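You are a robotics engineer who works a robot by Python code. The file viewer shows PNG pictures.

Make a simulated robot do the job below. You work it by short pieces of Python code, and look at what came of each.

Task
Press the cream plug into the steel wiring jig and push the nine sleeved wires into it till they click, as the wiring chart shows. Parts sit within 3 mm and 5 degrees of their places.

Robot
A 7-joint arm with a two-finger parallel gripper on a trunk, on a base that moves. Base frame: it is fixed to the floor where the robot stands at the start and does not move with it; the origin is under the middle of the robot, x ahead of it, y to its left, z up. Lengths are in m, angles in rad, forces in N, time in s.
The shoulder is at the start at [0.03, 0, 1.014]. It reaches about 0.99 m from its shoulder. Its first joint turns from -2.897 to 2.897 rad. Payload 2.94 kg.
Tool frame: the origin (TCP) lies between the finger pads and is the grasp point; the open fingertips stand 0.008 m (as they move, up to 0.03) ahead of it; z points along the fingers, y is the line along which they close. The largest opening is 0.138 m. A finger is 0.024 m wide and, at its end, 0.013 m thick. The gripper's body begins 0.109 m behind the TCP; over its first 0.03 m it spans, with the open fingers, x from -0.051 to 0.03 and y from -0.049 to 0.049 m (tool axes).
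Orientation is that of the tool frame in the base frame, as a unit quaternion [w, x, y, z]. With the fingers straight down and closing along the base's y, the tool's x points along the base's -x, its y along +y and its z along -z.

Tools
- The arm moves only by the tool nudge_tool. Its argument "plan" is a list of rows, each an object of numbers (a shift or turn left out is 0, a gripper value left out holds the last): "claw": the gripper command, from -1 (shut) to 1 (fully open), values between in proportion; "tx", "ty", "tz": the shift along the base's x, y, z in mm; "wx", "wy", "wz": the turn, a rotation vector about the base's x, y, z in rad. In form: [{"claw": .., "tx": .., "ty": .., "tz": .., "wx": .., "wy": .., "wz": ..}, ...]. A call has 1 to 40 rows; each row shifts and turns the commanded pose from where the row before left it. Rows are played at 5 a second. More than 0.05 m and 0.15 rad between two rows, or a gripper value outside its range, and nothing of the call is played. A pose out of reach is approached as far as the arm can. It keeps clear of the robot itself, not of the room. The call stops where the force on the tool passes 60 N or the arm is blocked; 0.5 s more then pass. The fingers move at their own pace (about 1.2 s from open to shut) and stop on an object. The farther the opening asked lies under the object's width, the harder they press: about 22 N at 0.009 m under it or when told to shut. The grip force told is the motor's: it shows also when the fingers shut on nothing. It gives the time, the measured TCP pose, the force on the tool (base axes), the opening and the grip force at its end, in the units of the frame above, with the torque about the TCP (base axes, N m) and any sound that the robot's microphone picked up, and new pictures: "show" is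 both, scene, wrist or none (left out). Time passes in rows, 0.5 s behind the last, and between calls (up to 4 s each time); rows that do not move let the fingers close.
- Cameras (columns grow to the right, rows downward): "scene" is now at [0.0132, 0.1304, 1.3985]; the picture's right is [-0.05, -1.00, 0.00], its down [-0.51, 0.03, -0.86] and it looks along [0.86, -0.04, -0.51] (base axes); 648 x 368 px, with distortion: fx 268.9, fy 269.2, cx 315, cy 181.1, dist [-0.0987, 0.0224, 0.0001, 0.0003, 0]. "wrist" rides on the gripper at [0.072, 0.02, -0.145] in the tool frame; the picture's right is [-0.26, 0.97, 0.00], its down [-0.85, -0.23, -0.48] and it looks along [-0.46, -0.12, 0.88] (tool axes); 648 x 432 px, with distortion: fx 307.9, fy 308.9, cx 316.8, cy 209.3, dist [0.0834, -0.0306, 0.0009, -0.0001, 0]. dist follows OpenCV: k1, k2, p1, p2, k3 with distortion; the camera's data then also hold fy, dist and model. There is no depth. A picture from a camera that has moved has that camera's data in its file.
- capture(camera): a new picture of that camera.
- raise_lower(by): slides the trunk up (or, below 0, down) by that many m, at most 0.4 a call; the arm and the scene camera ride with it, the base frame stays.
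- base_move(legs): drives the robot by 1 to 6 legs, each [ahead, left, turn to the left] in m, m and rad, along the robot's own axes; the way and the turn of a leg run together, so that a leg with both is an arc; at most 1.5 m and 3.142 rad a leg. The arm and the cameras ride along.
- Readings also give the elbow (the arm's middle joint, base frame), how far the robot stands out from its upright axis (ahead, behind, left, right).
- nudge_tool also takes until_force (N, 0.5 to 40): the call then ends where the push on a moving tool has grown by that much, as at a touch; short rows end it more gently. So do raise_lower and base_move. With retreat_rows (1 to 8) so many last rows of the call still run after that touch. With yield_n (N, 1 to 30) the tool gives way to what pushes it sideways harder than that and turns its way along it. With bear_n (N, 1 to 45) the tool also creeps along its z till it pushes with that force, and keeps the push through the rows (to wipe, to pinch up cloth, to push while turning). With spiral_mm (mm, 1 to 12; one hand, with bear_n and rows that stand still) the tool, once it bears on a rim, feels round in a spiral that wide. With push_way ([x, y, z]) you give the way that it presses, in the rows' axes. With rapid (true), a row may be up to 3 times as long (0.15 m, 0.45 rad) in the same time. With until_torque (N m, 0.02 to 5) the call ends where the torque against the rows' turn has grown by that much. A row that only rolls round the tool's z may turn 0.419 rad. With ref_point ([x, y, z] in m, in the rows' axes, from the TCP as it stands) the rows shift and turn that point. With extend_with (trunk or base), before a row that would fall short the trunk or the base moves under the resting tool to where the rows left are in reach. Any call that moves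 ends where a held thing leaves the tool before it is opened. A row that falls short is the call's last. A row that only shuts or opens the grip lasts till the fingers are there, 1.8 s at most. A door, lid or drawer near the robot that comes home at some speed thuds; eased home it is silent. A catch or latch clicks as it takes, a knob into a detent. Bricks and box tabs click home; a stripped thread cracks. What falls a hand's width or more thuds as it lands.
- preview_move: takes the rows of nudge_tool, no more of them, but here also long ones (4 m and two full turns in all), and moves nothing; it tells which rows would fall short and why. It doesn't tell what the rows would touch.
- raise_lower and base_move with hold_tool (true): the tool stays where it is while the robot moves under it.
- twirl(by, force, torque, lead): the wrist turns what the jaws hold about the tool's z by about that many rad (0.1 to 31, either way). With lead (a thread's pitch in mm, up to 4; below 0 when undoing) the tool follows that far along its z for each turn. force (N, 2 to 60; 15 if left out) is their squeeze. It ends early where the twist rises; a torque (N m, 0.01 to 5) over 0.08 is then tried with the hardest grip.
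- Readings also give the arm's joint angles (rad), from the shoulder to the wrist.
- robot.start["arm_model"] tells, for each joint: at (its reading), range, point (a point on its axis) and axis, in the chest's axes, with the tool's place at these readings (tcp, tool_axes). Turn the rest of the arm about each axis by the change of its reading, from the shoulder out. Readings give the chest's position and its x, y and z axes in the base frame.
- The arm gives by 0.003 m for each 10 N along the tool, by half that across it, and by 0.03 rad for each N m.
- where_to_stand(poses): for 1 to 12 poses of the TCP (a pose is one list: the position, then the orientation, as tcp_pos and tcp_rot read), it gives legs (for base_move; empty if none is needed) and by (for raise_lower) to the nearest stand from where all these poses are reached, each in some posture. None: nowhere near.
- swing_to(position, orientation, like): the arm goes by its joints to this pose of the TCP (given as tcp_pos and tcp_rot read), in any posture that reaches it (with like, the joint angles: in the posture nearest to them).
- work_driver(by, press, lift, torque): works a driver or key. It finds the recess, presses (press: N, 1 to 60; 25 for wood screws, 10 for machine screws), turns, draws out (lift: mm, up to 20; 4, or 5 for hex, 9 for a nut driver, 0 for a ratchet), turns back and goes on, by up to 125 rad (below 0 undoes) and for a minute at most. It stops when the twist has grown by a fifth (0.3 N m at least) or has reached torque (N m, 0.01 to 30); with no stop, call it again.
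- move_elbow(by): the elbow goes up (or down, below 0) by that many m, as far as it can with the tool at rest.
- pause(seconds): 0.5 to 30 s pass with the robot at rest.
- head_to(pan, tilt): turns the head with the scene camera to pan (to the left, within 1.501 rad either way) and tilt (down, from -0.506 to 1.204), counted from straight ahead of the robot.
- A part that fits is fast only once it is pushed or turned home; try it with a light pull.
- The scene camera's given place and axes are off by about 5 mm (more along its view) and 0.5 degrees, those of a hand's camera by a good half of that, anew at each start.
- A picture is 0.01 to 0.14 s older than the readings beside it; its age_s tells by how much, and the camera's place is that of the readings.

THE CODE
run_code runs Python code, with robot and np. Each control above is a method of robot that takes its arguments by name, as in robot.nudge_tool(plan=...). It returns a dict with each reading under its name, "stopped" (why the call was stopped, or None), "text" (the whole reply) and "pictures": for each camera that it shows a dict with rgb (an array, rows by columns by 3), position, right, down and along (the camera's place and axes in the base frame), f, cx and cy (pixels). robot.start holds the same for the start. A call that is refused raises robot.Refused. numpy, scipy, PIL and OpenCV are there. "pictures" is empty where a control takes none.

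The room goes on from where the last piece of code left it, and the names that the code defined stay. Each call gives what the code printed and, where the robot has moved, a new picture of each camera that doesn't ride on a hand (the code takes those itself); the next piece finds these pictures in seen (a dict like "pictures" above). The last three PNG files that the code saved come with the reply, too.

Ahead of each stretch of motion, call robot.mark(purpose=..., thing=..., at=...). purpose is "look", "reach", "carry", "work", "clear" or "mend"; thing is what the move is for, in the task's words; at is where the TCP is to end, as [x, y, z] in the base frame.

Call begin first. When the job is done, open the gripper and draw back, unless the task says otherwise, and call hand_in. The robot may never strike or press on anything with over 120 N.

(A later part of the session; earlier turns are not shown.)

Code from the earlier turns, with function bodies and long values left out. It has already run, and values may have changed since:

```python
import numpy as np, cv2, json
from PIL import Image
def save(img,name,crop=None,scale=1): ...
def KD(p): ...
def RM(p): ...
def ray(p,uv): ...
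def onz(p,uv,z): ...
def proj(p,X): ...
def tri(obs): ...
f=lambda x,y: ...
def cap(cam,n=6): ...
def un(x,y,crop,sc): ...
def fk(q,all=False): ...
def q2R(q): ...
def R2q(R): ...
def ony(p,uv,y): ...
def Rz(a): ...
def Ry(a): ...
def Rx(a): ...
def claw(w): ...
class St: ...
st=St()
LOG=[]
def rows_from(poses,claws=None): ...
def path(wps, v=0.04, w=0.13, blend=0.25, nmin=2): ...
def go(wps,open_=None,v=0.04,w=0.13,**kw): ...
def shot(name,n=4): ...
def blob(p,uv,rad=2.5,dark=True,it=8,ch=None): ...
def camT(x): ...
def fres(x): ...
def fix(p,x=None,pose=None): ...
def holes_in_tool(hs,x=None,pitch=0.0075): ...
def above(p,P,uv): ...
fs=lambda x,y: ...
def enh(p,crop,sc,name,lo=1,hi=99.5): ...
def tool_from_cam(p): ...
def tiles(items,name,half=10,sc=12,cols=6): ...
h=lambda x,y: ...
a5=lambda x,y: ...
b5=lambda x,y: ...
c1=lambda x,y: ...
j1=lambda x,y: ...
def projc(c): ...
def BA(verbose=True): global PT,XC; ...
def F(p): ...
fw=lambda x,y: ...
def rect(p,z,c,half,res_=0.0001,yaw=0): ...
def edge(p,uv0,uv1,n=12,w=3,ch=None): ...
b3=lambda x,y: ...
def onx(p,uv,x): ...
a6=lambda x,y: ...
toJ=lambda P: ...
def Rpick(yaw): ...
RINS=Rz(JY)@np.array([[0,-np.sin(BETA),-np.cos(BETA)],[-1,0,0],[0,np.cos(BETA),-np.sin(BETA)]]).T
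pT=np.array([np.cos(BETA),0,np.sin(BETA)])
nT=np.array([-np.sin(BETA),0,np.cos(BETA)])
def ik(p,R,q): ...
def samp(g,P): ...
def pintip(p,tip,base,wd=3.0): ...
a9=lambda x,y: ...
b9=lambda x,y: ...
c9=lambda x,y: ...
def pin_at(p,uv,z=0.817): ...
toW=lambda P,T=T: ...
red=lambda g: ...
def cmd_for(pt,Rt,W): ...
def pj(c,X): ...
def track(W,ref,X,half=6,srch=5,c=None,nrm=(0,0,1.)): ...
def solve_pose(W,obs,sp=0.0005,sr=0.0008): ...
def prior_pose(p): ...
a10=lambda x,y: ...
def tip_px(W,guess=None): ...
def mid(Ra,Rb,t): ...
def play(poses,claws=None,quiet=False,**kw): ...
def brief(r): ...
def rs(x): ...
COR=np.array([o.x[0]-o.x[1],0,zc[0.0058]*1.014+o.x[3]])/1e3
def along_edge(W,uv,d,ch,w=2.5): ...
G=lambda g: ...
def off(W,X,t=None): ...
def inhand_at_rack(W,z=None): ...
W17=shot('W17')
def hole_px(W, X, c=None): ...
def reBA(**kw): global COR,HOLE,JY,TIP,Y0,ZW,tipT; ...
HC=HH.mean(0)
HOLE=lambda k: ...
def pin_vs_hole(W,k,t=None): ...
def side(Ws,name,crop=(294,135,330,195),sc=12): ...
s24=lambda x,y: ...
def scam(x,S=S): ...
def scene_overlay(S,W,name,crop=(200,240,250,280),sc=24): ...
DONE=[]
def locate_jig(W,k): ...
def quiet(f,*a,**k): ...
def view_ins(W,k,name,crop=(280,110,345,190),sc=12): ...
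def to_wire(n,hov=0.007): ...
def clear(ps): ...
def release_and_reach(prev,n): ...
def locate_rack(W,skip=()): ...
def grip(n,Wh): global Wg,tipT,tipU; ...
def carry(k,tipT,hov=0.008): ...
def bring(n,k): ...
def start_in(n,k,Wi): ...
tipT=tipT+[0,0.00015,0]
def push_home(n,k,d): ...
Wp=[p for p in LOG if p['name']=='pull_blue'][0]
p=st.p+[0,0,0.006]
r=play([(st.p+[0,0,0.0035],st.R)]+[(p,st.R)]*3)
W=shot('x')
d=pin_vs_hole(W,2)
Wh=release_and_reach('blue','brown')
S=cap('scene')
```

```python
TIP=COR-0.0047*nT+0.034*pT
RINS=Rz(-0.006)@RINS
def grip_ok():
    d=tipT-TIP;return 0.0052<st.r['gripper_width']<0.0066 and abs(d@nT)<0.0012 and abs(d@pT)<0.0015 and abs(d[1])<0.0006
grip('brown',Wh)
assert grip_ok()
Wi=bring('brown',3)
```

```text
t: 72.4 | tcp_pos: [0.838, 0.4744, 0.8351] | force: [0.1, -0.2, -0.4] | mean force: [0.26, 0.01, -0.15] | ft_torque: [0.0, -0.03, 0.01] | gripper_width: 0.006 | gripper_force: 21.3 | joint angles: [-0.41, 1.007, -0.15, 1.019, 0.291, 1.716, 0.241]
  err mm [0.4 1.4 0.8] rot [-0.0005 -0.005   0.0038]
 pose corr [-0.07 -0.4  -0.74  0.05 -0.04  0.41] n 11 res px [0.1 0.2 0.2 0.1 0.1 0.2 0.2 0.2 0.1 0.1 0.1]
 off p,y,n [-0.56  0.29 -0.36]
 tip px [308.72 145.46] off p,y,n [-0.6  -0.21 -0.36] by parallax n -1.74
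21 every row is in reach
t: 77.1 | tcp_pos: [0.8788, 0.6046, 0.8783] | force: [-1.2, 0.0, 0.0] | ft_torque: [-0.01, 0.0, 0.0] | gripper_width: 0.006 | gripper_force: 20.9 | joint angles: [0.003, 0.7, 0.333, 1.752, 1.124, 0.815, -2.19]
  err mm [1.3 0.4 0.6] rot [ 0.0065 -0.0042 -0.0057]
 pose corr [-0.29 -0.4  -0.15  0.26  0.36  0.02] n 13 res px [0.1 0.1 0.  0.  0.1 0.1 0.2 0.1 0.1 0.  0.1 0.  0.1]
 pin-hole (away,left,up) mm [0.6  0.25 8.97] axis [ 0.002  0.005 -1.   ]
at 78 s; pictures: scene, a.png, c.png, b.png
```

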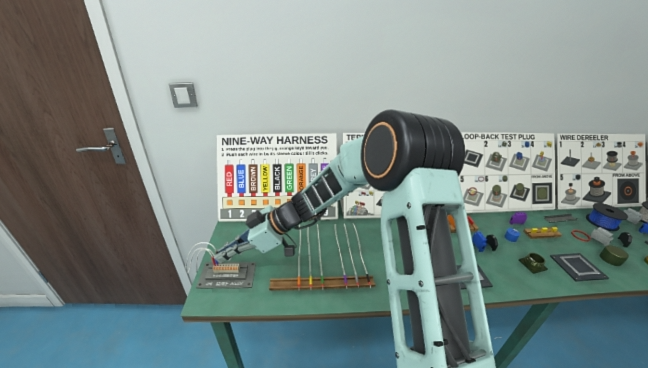

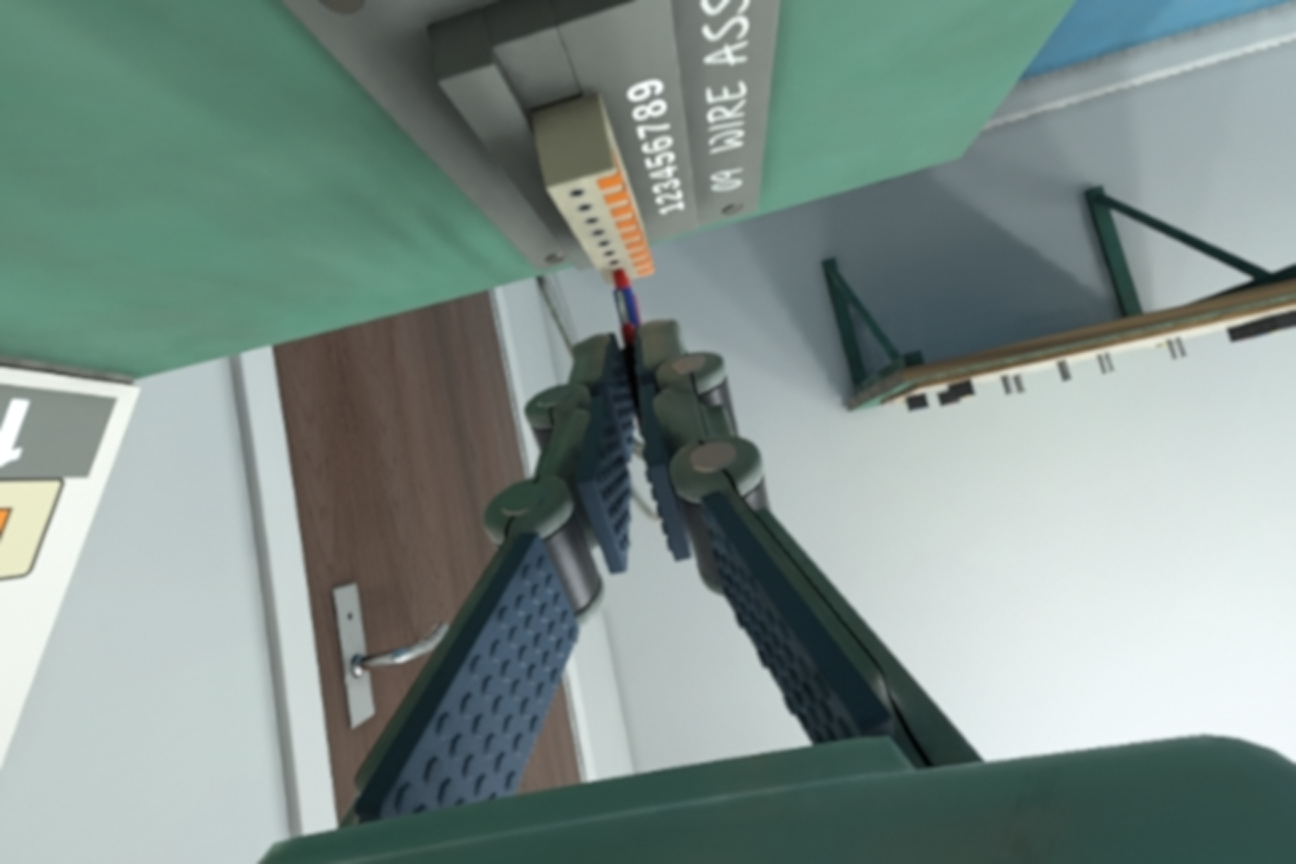

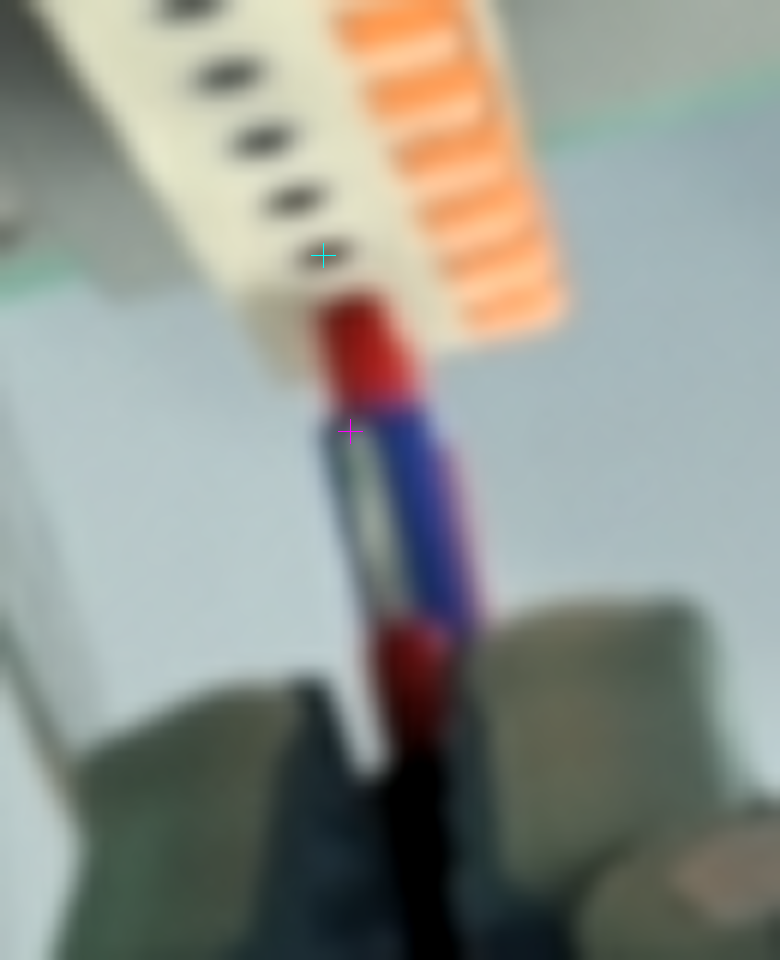

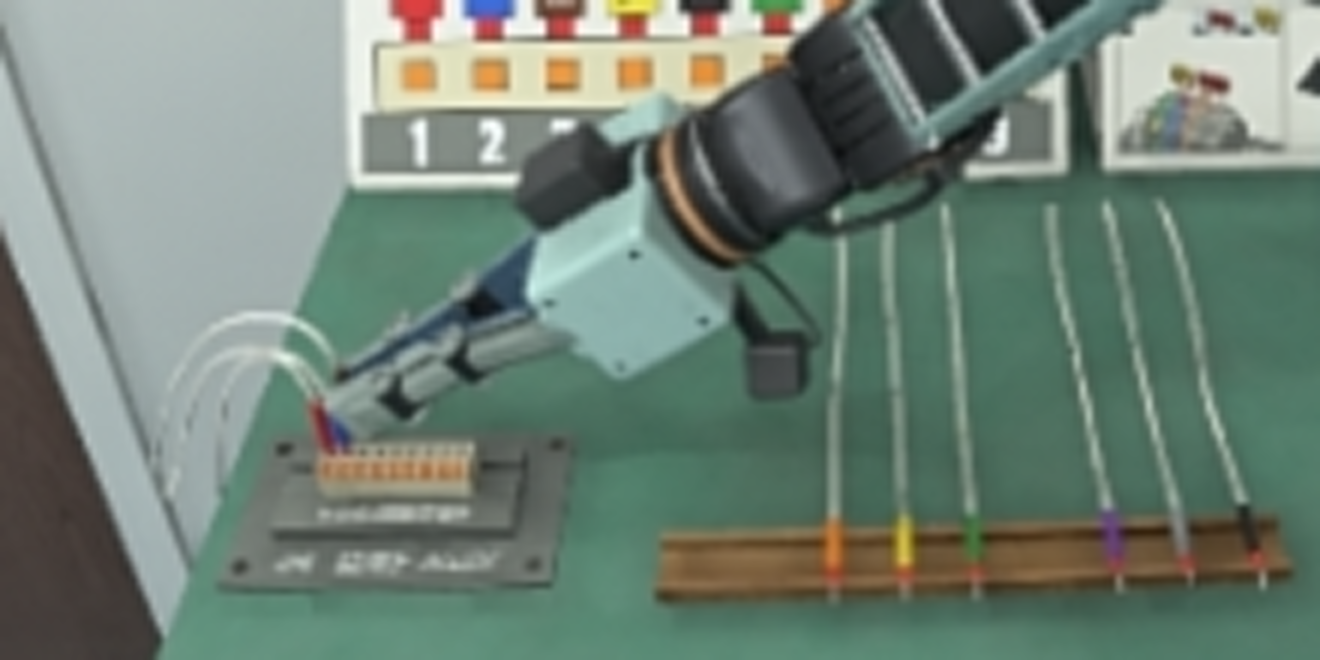

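```python
def start_in(n,k,Wi):
    d=quiet(pin_vs_hole,Wi,k)
    p=st.p-d*[1,1,0]
    play([(p-[0,0,(d[2]-0.0015)*0.45],st.R),(p-[0,0,d[2]-0.0015],st.R)],quiet=True)
    W=shot('low_'+n);quiet(locate_jig,W,k);d=pin_vs_hole(W,k);im=[view_ins(W,k,None,sc=9)]
    assert np.linalg.norm(d[:2])<0.002
    p=st.p-d*[0.9,0.7,0]-[0,0,0.0003];dz=d[2]+0.004
    ps=[(p-[0,0,dz*i/3],st.R) for i in range(4)]
    robot.mark(purpose='work',thing='%s sleeved wire into hole %d'%(n,k),at=(p-[0,0,d[2]+0.011]).tolist())
    r=play(ps,until_force=7)
    W=shot('in_'+n);quiet(locate_jig,W,k);d=pin_vs_hole(W,k);im.append(view_ins(W,k,None,sc=9));Image.fromarray(np.hstack(im)).save('a.png');return W,d
def push_home(n,k,d):
    fz=max(0,st.r['force'][2]) if st.r['stopped'] is None and st.r['force'][2]>1.3 else 0
    dz=0.0112+d[2]+0.003-fz*0.0005;m=int(np.ceil(dz/0.002))
    r=play([(st.p-[0,0,dz*i/m],st.R) for i in range(1,m+1)],until_force=13)
    W=shot('home_'+n);quiet(locate_jig,W,k);d=pin_vs_hole(W,k);im=[view_ins(W,k,None,sc=9)]
    ok=False
    if ('snap' in r['text'] or 'click' in r['text']) and d[2]<-0.0105:
        up=0.0018+max(0,r['force'][2])*0.0005;p=st.p+[0,0,up]
        r=play([(st.p+[0,0,up*0.55],st.R),(p,st.R),(p,st.R),(p,st.R)])
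        W=shot('pull_'+n);quiet(locate_jig,W,k);d2=pin_vs_hole(W,k);im.append(view_ins(W,k,None,sc=9))
        ok=r['mean force'][2]<-1.2 and d2[2]-d[2]<0.0004
    Image.fromarray(np.hstack(im)).save('b.png');print('HOLDS' if ok else 'NOT CONFIRMED')
    if ok: DONE.append(n)
    return ok
tipT=tipT+[0,0.0001,0]
Wn,d=start_in('brown',3,Wi)
if d[2]<-0.0018: push_home('brown',3,d)
```

```text
pin-hole (away,left,up) mm [-0.02  0.27  0.74] axis [ 0.002  0.006 -1.   ]
t: 80.6 | tcp_pos: [0.8776, 0.6043, 0.8672] | force: [0.2, -0.7, 2.9] | ft_torque: [0.03, -0.01, -0.05] | gripper_width: 0.006 | gripper_force: 20.6 | joint angles: [0.007, 0.723, 0.339, 1.756, 1.134, 0.803, -2.22]
  err mm [0.6 0.5 2. ] rot [ 0.0085 -0.0012 -0.0025]
 pin-hole (away,left,up) mm [-0.06  0.03 -2.89] axis [ 0.001  0.008 -1.   ]
t: 83.3 | tcp_pos: [0.8777, 0.6051, 0.8596] | force: [-1.2, -2.7, 6.4] | ft_torque: [0.12, 0.0, -0.01] | gripper_width: 0.006 | gripper_force: 21.3 | joint angles: [0.01, 0.742, 0.344, 1.756, 1.141, 0.794, -2.243] | heard: snap
  err mm [0.7 1.3 4.2] rot [ 0.0084 -0.0037 -0.0038]
 pin-hole (away,left,up) mm [  0.04   0.31 -11.19] axis [ 0.003  0.009 -1.   ]
t: 84.2 | tcp_pos: [0.8776, 0.6053, 0.8598] | force: [1.8, -2.5, -2.4] | mean force: [0.72, -1.89, -1.89] | ft_torque: [-0.12, -0.03, -0.03] | gripper_width: 0.006 | gripper_force: 20.5 | joint angles: [0.009, 0.735, 0.342, 1.759, 1.138, 0.787, -2.232]
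  err mm [ 0.6  1.5 -0.6] rot [ 0.0014 -0.0028 -0.005 ]
 pin-hole (away,left,up) mm [ -0.02  -0.03 -11.04] axis [ 0.001  0.    -1.   ]
HOLDS
at 84 s; pictures: scene, a.png, b.png
```

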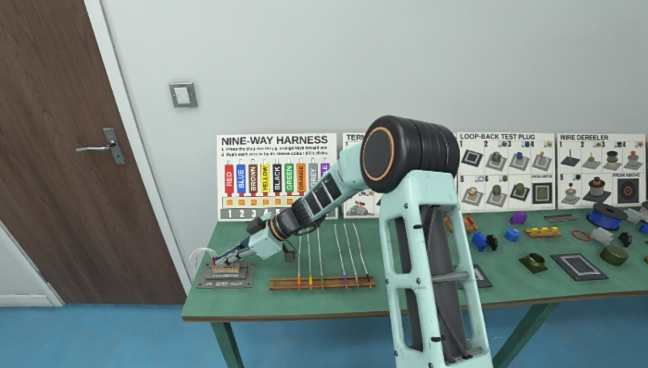

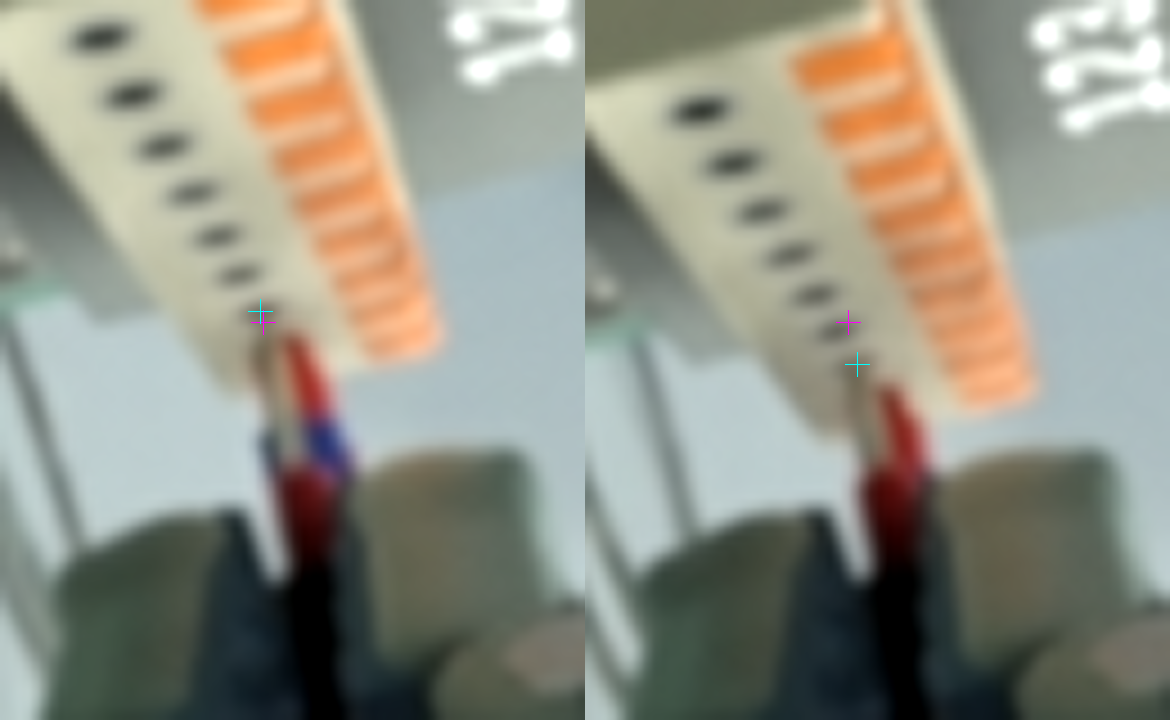

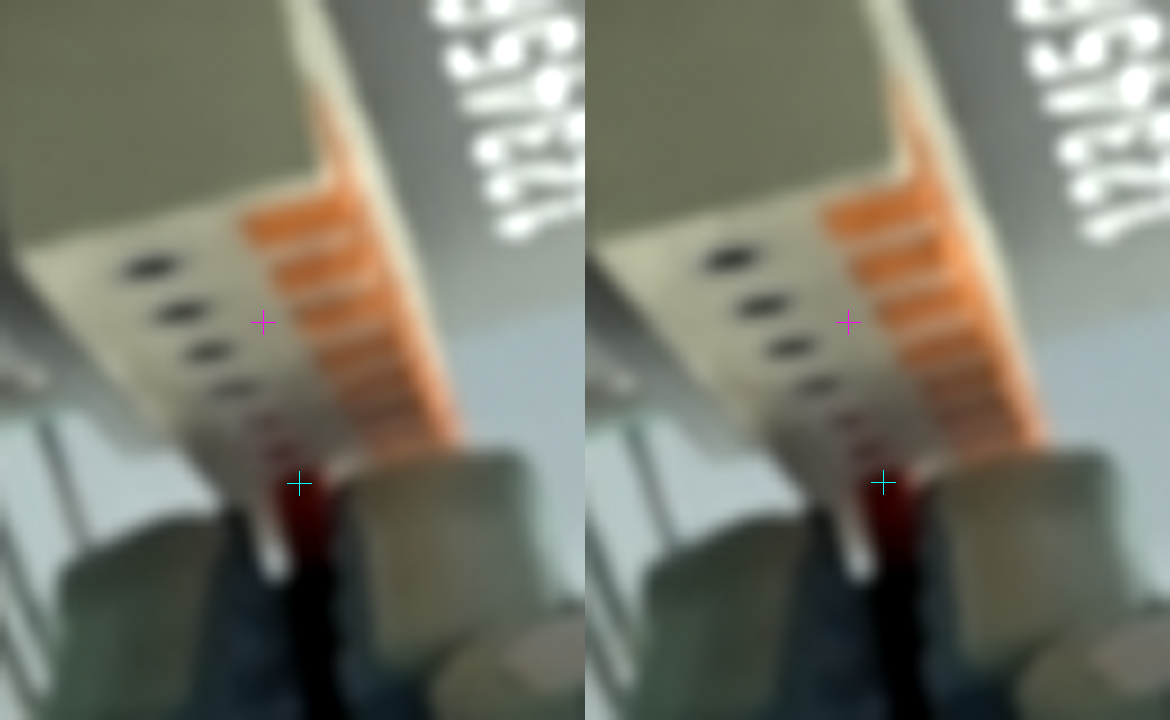

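```python
WT=Wh;REFS=[W17,Wi]
zf=PT['d5'][2];zp=PT['lR'][2]
for n,uv,z in [('d9',h(1050,376),zf),('lA',h(1032,308),zp),('lS',h(992,320),zp),('lY',h(958,328),zp),('lE',h(1090,295),zp)]: PT[n]=onz(F(WT),uv,z)
PT['pcB']=onz(F(WT),h(1093,474),HC[2]);PT['k9']=onz(F(WT),h(1088,428),HC[2]+0.0005)
print(pj(F(Wi),PT['pcB']),h(548,188),pj(F(Wi),PT['k9']),h(598,178))
JF=['d1','d2','d5','d7','d9','lW','lR','lE','lA','lS','lY','scrBL','scrFL','scrBR','scrFR','bwBR','plBR','plFR','pcB','k9']
def vis(ref,X):
    u=pj(F(ref),X)[0];return 9<u[0]<638 and 9<u[1]<350
def locate_jig(W,k):
    W.pop('pose',None)
    for it in range(2):
        obs=[];nm=[]
        for n in JF:
            refs=[R_ for R_ in REFS[::-1] if vis(R_,PT[n])][:1] or [WT]
            uu,sc=track(W,refs[0],PT[n],8 if n[:3]=='scr' else 6,6 if it==0 else 2)
            if uu is not None and sc>0.9: obs.append((PT[n],uu,0.2 if n[0] in 'dl' else 0.35));nm.append(n)
        if it==1:
            for j in range(k+2,10): obs.append((HOLE(j),hole_px(W,HOLE(j)),0.15))
        solve_pose(W,obs) if it==1 else quiet(solve_pose,W,obs)
    print(nm)
for nm_ in ('low_brown','in_brown','pull_brown'):
    X=dict([p for p in LOG if p['name']==nm_][0]);pin_vs_hole(X,3);locate_jig(X,9);pin_vs_hole(X,3)
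Wh=release_and_reach('brown','yellow');save(Wh,'a.png',None,2)
S=cap('scene');save(S,'b.png',(160,190,380,300),6)
```

```text
[[272.7795  95.0884]] (273.75, 93.75) [[297.2991  91.2927]] (298.75, 88.75)
 pin-hole (away,left,up) mm [-0.02  0.27  0.74] axis [ 0.002  0.006 -1.   ]
 pose corr [-0.58 -0.27  0.36  0.09 -0.04  0.41] n 15 res px [0.1 0.1 0.  0.1 0.1 0.1 0.1 0.1 0.1 0.1 0.4 0.1 0.3 0.3 0.4]
['d1', 'd2', 'd5', 'd7', 'd9', 'lW', 'lR', 'lE', 'lA', 'lS', 'lY', 'scrFL', 'bwBR', 'pcB', 'k9']
 pin-hole (away,left,up) mm [-0.05  0.64  0.57] axis [ 0.002  0.006 -1.   ]
 pin-hole (away,left,up) mm [-0.06  0.03 -2.89] axis [ 0.001  0.008 -1.   ]
 pose corr [-0.23 -0.53 -0.68 -0.18 -0.22 -0.  ] n 15 res px [0.1 0.  0.  0.1 0.1 0.  0.  0.1 0.2 0.1 0.2 0.3 0.2 0.7 0.6]
['d1', 'd2', 'd5', 'd7', 'd9', 'lW', 'lR', 'lE', 'lA', 'lS', 'lY', 'scrFL', 'bwBR', 'pcB', 'k9']
 pin-hole (away,left,up) mm [-0.08  0.34 -3.01] axis [ 0.002  0.008 -1.   ]
 pin-hole (away,left,up) mm [ -0.02  -0.03 -11.04] axis [ 0.001  0.    -1.   ]
 pose corr [-0.21 -0.68 -0.55  0.08 -0.14  0.39] n 14 res px [0.1 0.1 0.1 0.1 0.3 0.1 0.1 0.1 0.  0.1 0.5 0.5 0.5 1. ]
['d1', 'd2', 'd5', 'd7', 'd9', 'lW', 'lR', 'lE', 'lA', 'lS', 'lY', 'bwBR', 'pcB', 'k9']
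 pin-hole (away,left,up) mm [ -0.12   0.06 -10.93] axis [ 0.003  0.001 -1.   ]
t: 89.3 | tcp_pos: [0.8336, 0.3811, 0.8408] | force: [-0.2, 0.0, 0.4] | ft_torque: [0.03, 0.0, 0.0] | gripper_width: 0.0161 | gripper_force: 0.1 | joint angles: [-0.389, 0.946, -0.354, 1.168, 0.333, 1.691, 0.016]
  err mm [ 1.4  0.1 -0.9] rot [0.0003 0.001  0.0015]
 pose corr [-0.45  0.63 -1.07  0.28  0.15 -0.42] n 12 res px [0.1 0.1 0.2 0.1 0.2 0.2 1.1 0.5 0.2 0.4 0.4 0.1]
 off p,y,n [ 0.19 -0.92  5.46]
at 89 s; pictures: scene, a.png, b.png
```

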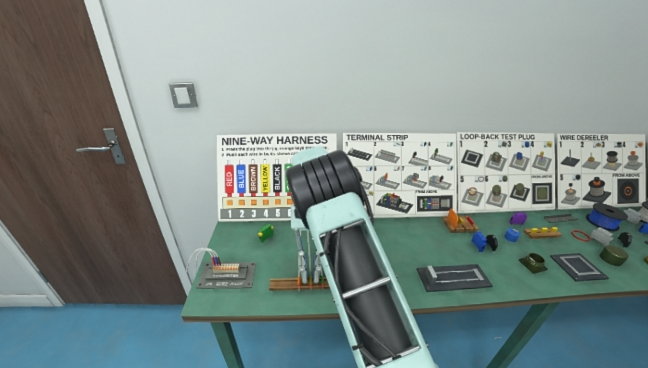

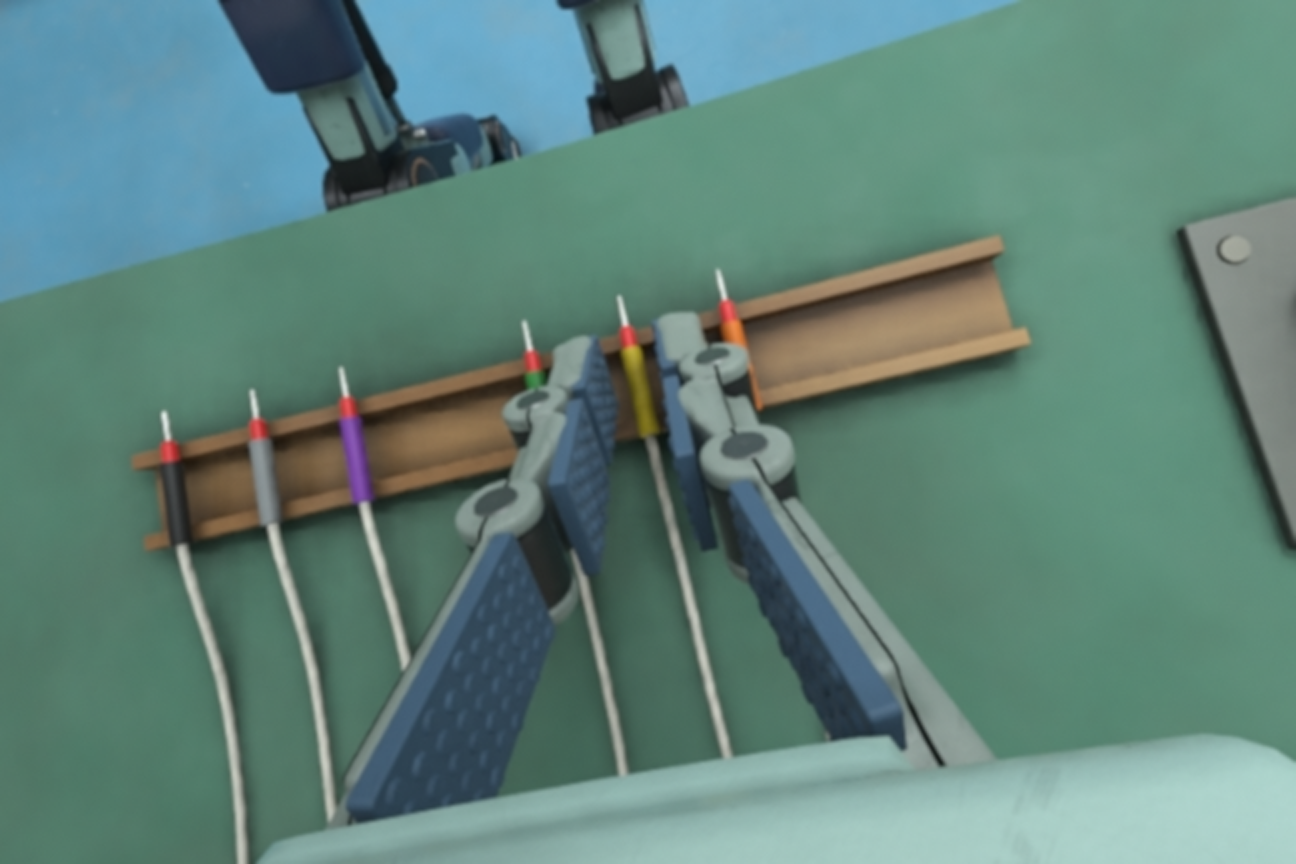

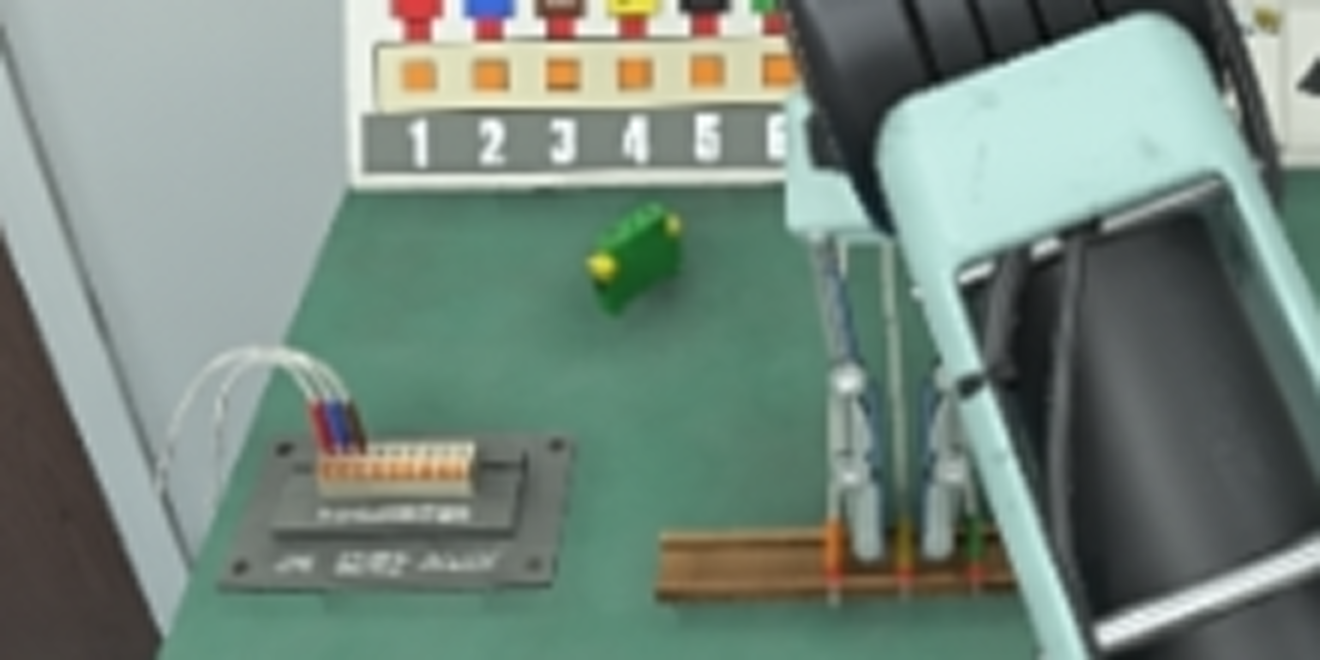

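```python
JF=[n for n in JF if n not in ('pcB','k9','bwBR')]
WY=Wh
grip('yellow',Wh)
assert grip_ok()
tipT=tipT+[0,0.0001,0]
Wi=bring('yellow',4)
```

```text
t: 90.8 | tcp_pos: [0.8332, 0.3805, 0.8352] | force: [-0.1, -0.1, 0.1] | mean force: [-0.06, 0.03, -0.27] | ft_torque: [0.01, -0.01, 0.01] | gripper_width: 0.0062 | gripper_force: 20.8 | joint angles: [-0.389, 0.946, -0.353, 1.18, 0.333, 1.674, 0.012]
  err mm [ 1.2  0.4 -1.1] rot [ 0.0002 -0.0048  0.0008]
 pose corr [-0.9   0.52 -0.21  0.46  0.2   0.82] n 11 res px [0.2 0.1 0.1 0.1 0.2 0.9 0.6 0.3 0.4 0.4 0.2]
 off p,y,n [-0.28  0.24  0.24]
 tip px [308.53 144.84] off p,y,n [ 0.   -0.3   0.25] by parallax n -2.03
21 every row is in reach
t: 95.5 | tcp_pos: [0.877, 0.5974, 0.8773] | force: [-0.5, -0.5, -0.5] | ft_torque: [-0.03, 0.01, 0.03] | gripper_width: 0.0062 | gripper_force: 21.0 | joint angles: [-0.113, 0.679, 0.157, 1.759, 1.22, 0.906, -2.25]
  err mm [-0.1  1.4 -1.1] rot [ 0.0071 -0.0037 -0.0007]
 pose corr [ 0.76 -0.3   0.17  0.43  0.18 -0.11] n 17 res px [0.  0.  0.1 0.1 0.1 0.1 0.1 0.1 0.2 0.1 0.4 1.2 0.2 0.2 0.2 0.1 0.2]
['d1', 'd2', 'd5', 'd7', 'd9', 'lW', 'lR', 'lE', 'lA', 'lS', 'lY', 'scrBL', 'scrFL']
 pin-hole (away,left,up) mm [0.15 0.87 6.62] axis [ 0.003  0.006 -1.   ]
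at 96 s; pictures: scene, a.png, c.png, b.png
```

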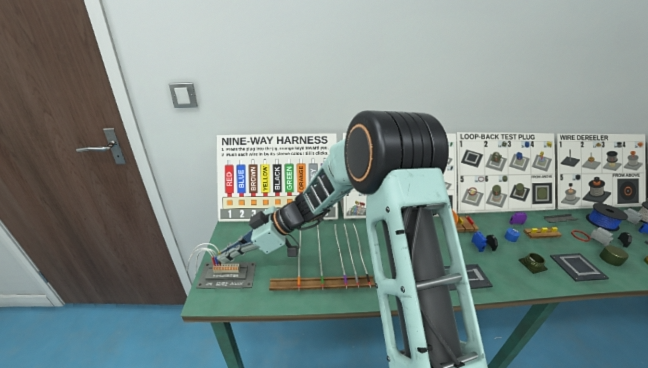

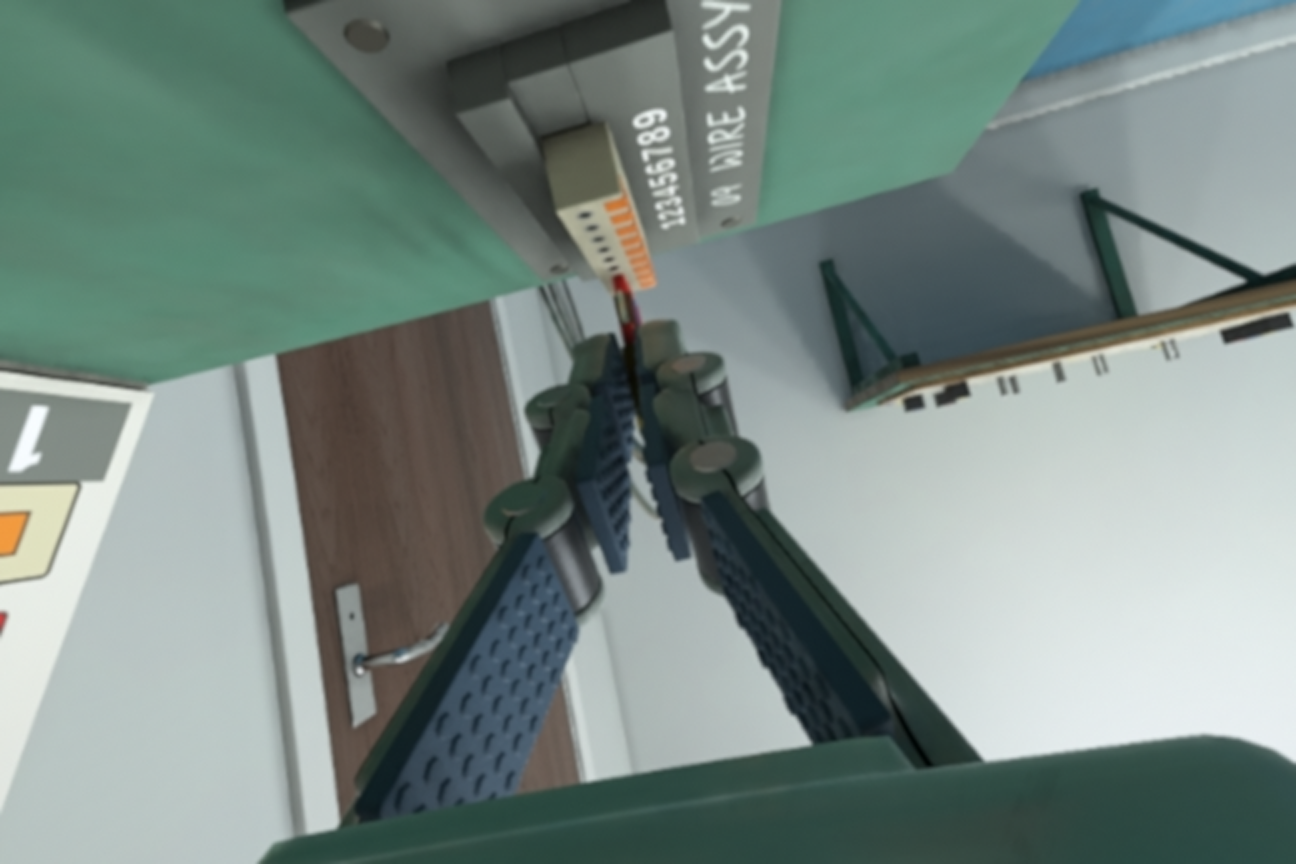

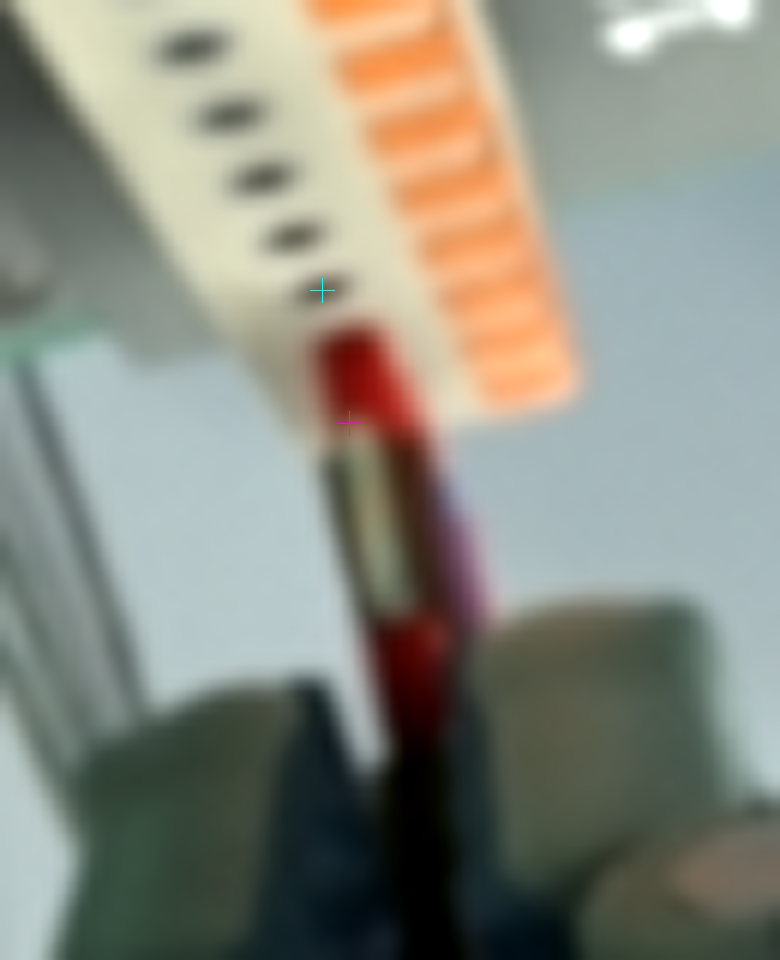

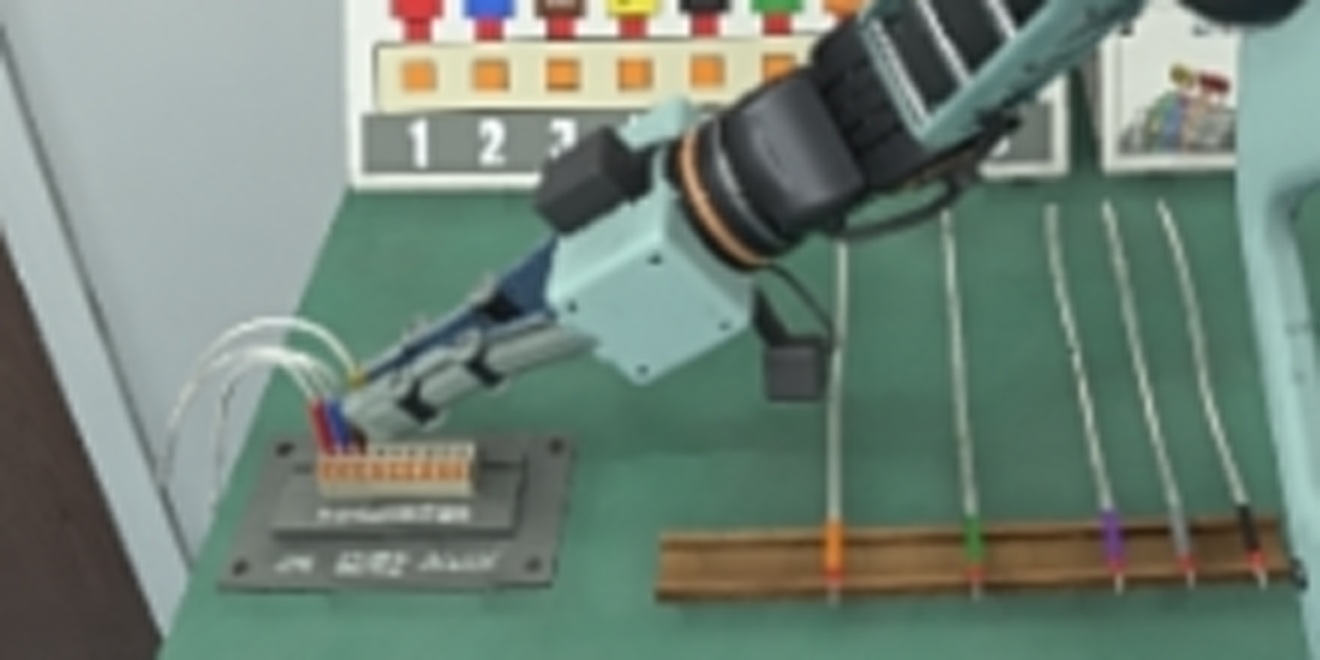

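```python
JF=[n for n in JF if n not in ('scrBL','scrFL')]
REFS.append(Wi)
def blend_y():
    global tipT
    tipT=tipT.copy();tipT[1]=0.4*tipT[1]+0.6*(TIP[1]-0.00011)
blend_y()
Wn,d=start_in('yellow',4,Wi)
if d[2]<-0.0018: push_home('yellow',4,d)
```

```text
pin-hole (away,left,up) mm [0.01 0.77 2.51] axis [ 0.002  0.006 -1.   ]
t: 98.2 | tcp_pos: [0.8765, 0.5954, 0.8665] | force: [-0.9, -2.1, 2.2] | ft_torque: [-0.02, 0.03, 0.0] | gripper_width: 0.0062 | gripper_force: 21.0 | joint angles: [-0.108, 0.698, 0.161, 1.761, 1.227, 0.901, -2.272]
  err mm [-0.4  0.8  0.1] rot [ 0.0065 -0.003  -0.0019]
 pin-hole (away,left,up) mm [ 0.09 -0.78 -3.39] axis [ 0.002  0.006 -1.   ]
t: 99.7 | tcp_pos: [0.8762, 0.595, 0.8586] | force: [-0.4, -0.2, 6.1] | ft_torque: [0.12, 0.01, 0.01] | gripper_width: 0.0062 | gripper_force: 21.5 | joint angles: [-0.119, 0.714, 0.143, 1.761, 1.251, 0.908, -2.302] | heard: snap
  err mm [-0.7  0.4  1.9] rot [ 0.0147 -0.004   0.0025]
 pin-hole (away,left,up) mm [  0.06  -0.71 -10.81] axis [ 0.002  0.014 -1.   ]
t: 100.9 | tcp_pos: [0.8763, 0.5954, 0.8587] | force: [-0.4, -1.2, -3.1] | mean force: [-0.84, -1.3, -1.44] | ft_torque: [-0.1, 0.01, -0.01] | gripper_width: 0.0062 | gripper_force: 21.4 | joint angles: [-0.126, 0.709, 0.14, 1.761, 1.241, 0.902, -2.285]
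  err mm [-0.6  0.8 -2.9] rot [ 0.0009 -0.001   0.0007]
 pin-hole (away,left,up) mm [  0.07  -0.82 -10.8 ] axis [-0.001  0.002 -1.   ]
HOLDS
at 101 s; pictures: scene, a.png, b.png
```

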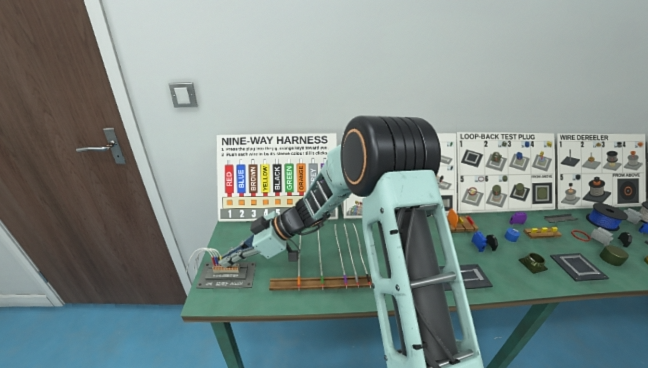

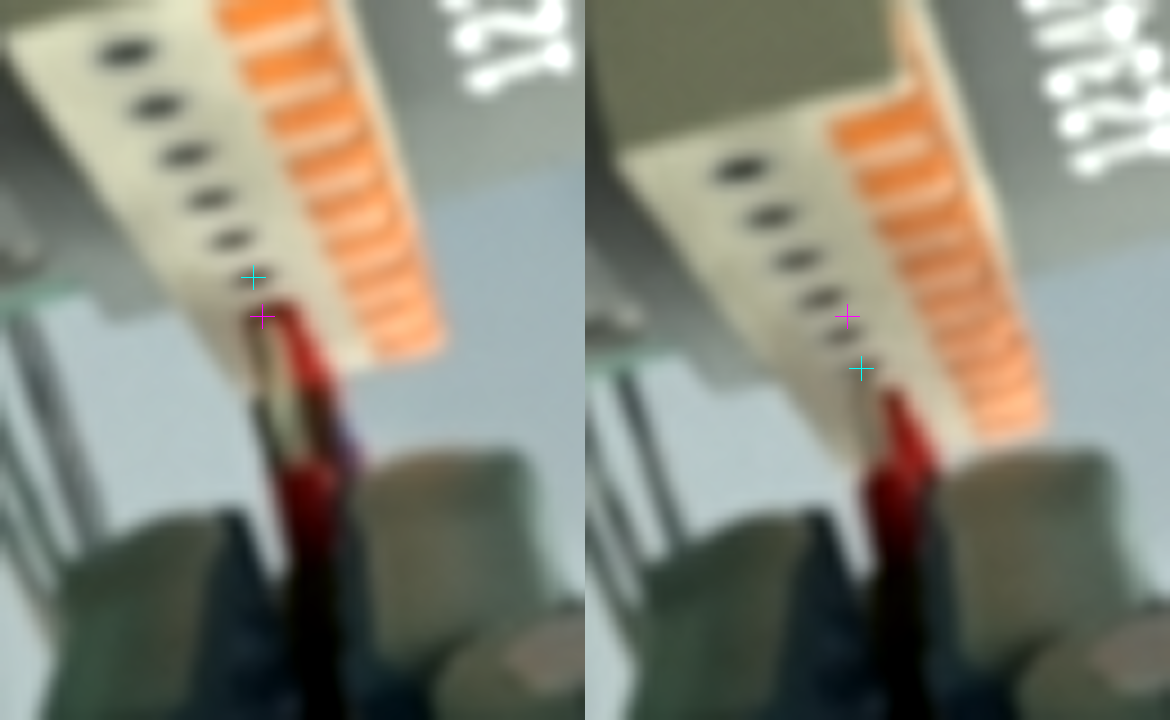

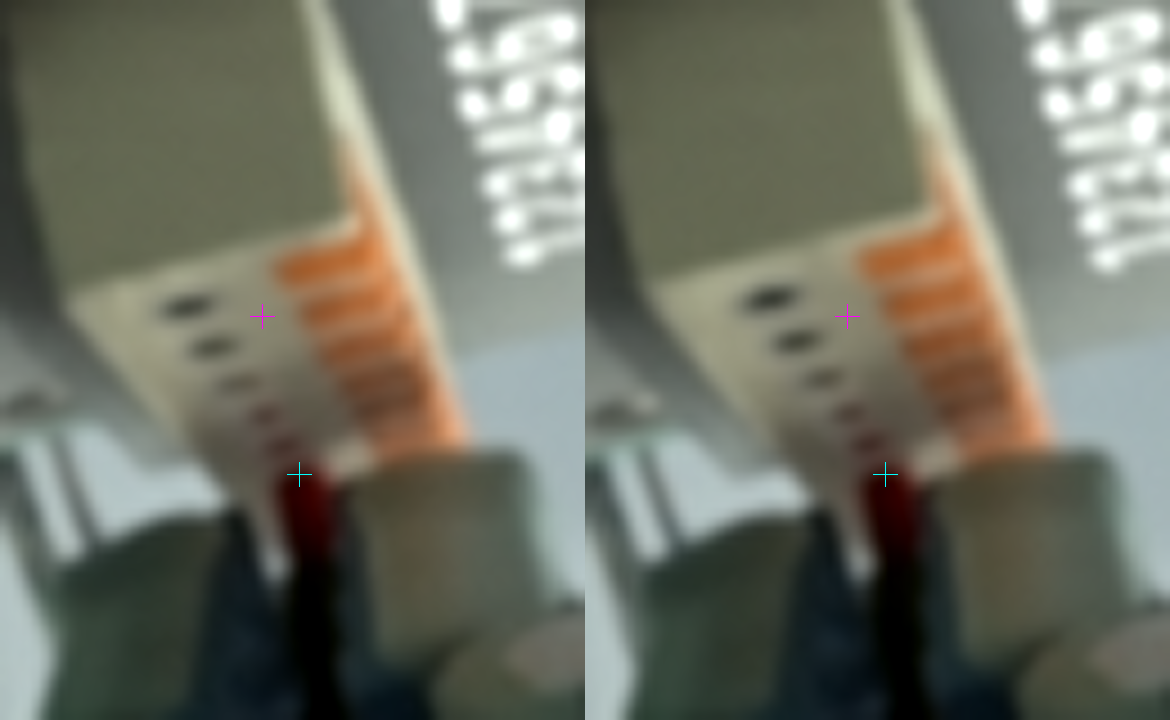

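```python
for nm_,k in (('pull_blue',2),('pull_brown',3),('pull_yellow',4),('in_yellow',4),('low_yellow',4),('ins_yellow',4)):
    X0=[p for p in LOG if p['name']==nm_][0];X=dict(X0);quiet(locate_jig,X,k);print(nm_,((X['pose'][0]-X0['pose'][0])*1e3).round(2),((X['pose'][0]-prior_pose(X)[0])*1e3).round(2))
Wh=release_and_reach('yellow','black');save(Wh,'a.png',None,2)
S=cap('scene');save(S,'b.png',(160,190,380,300),6)
```

```text
pull_blue [ 0.03  0.15 -0.05] [-0.27 -0.12 -0.91]
pull_brown [-0.03  0.07  0.01] [-0.06 -0.7  -0.65]
pull_yellow [0. 0. 0.] [0.57 0.21 0.37]
in_yellow [0. 0. 0.] [-0.24 -0.26 -0.32]
low_yellow [0. 0. 0.] [0.13 0.92 0.44]
ins_yellow [ 0.01  0.08 -0.04] [ 0.78 -0.22  0.12]
t: 106.4 | tcp_pos: [0.8244, 0.2292, 0.8419] | force: [-0.2, -0.2, -0.6] | ft_torque: [-0.01, -0.04, -0.01] | gripper_width: 0.0159 | gripper_force: 0.1 | joint angles: [-0.264, 0.949, -0.56, 1.237, 0.316, 1.67, -0.305]
  err mm [0.  3.  0.2] rot [ 0.0008 -0.0015  0.0034]
 pose corr [-0.33  0.22 -0.92 -0.14 -0.03  0.1 ] n 4 res px [0.1 0.  0.3 0.2]
 off p,y,n [-0.62 -2.71  7.11]
at 106 s; pictures: scene, a.png, b.png
```

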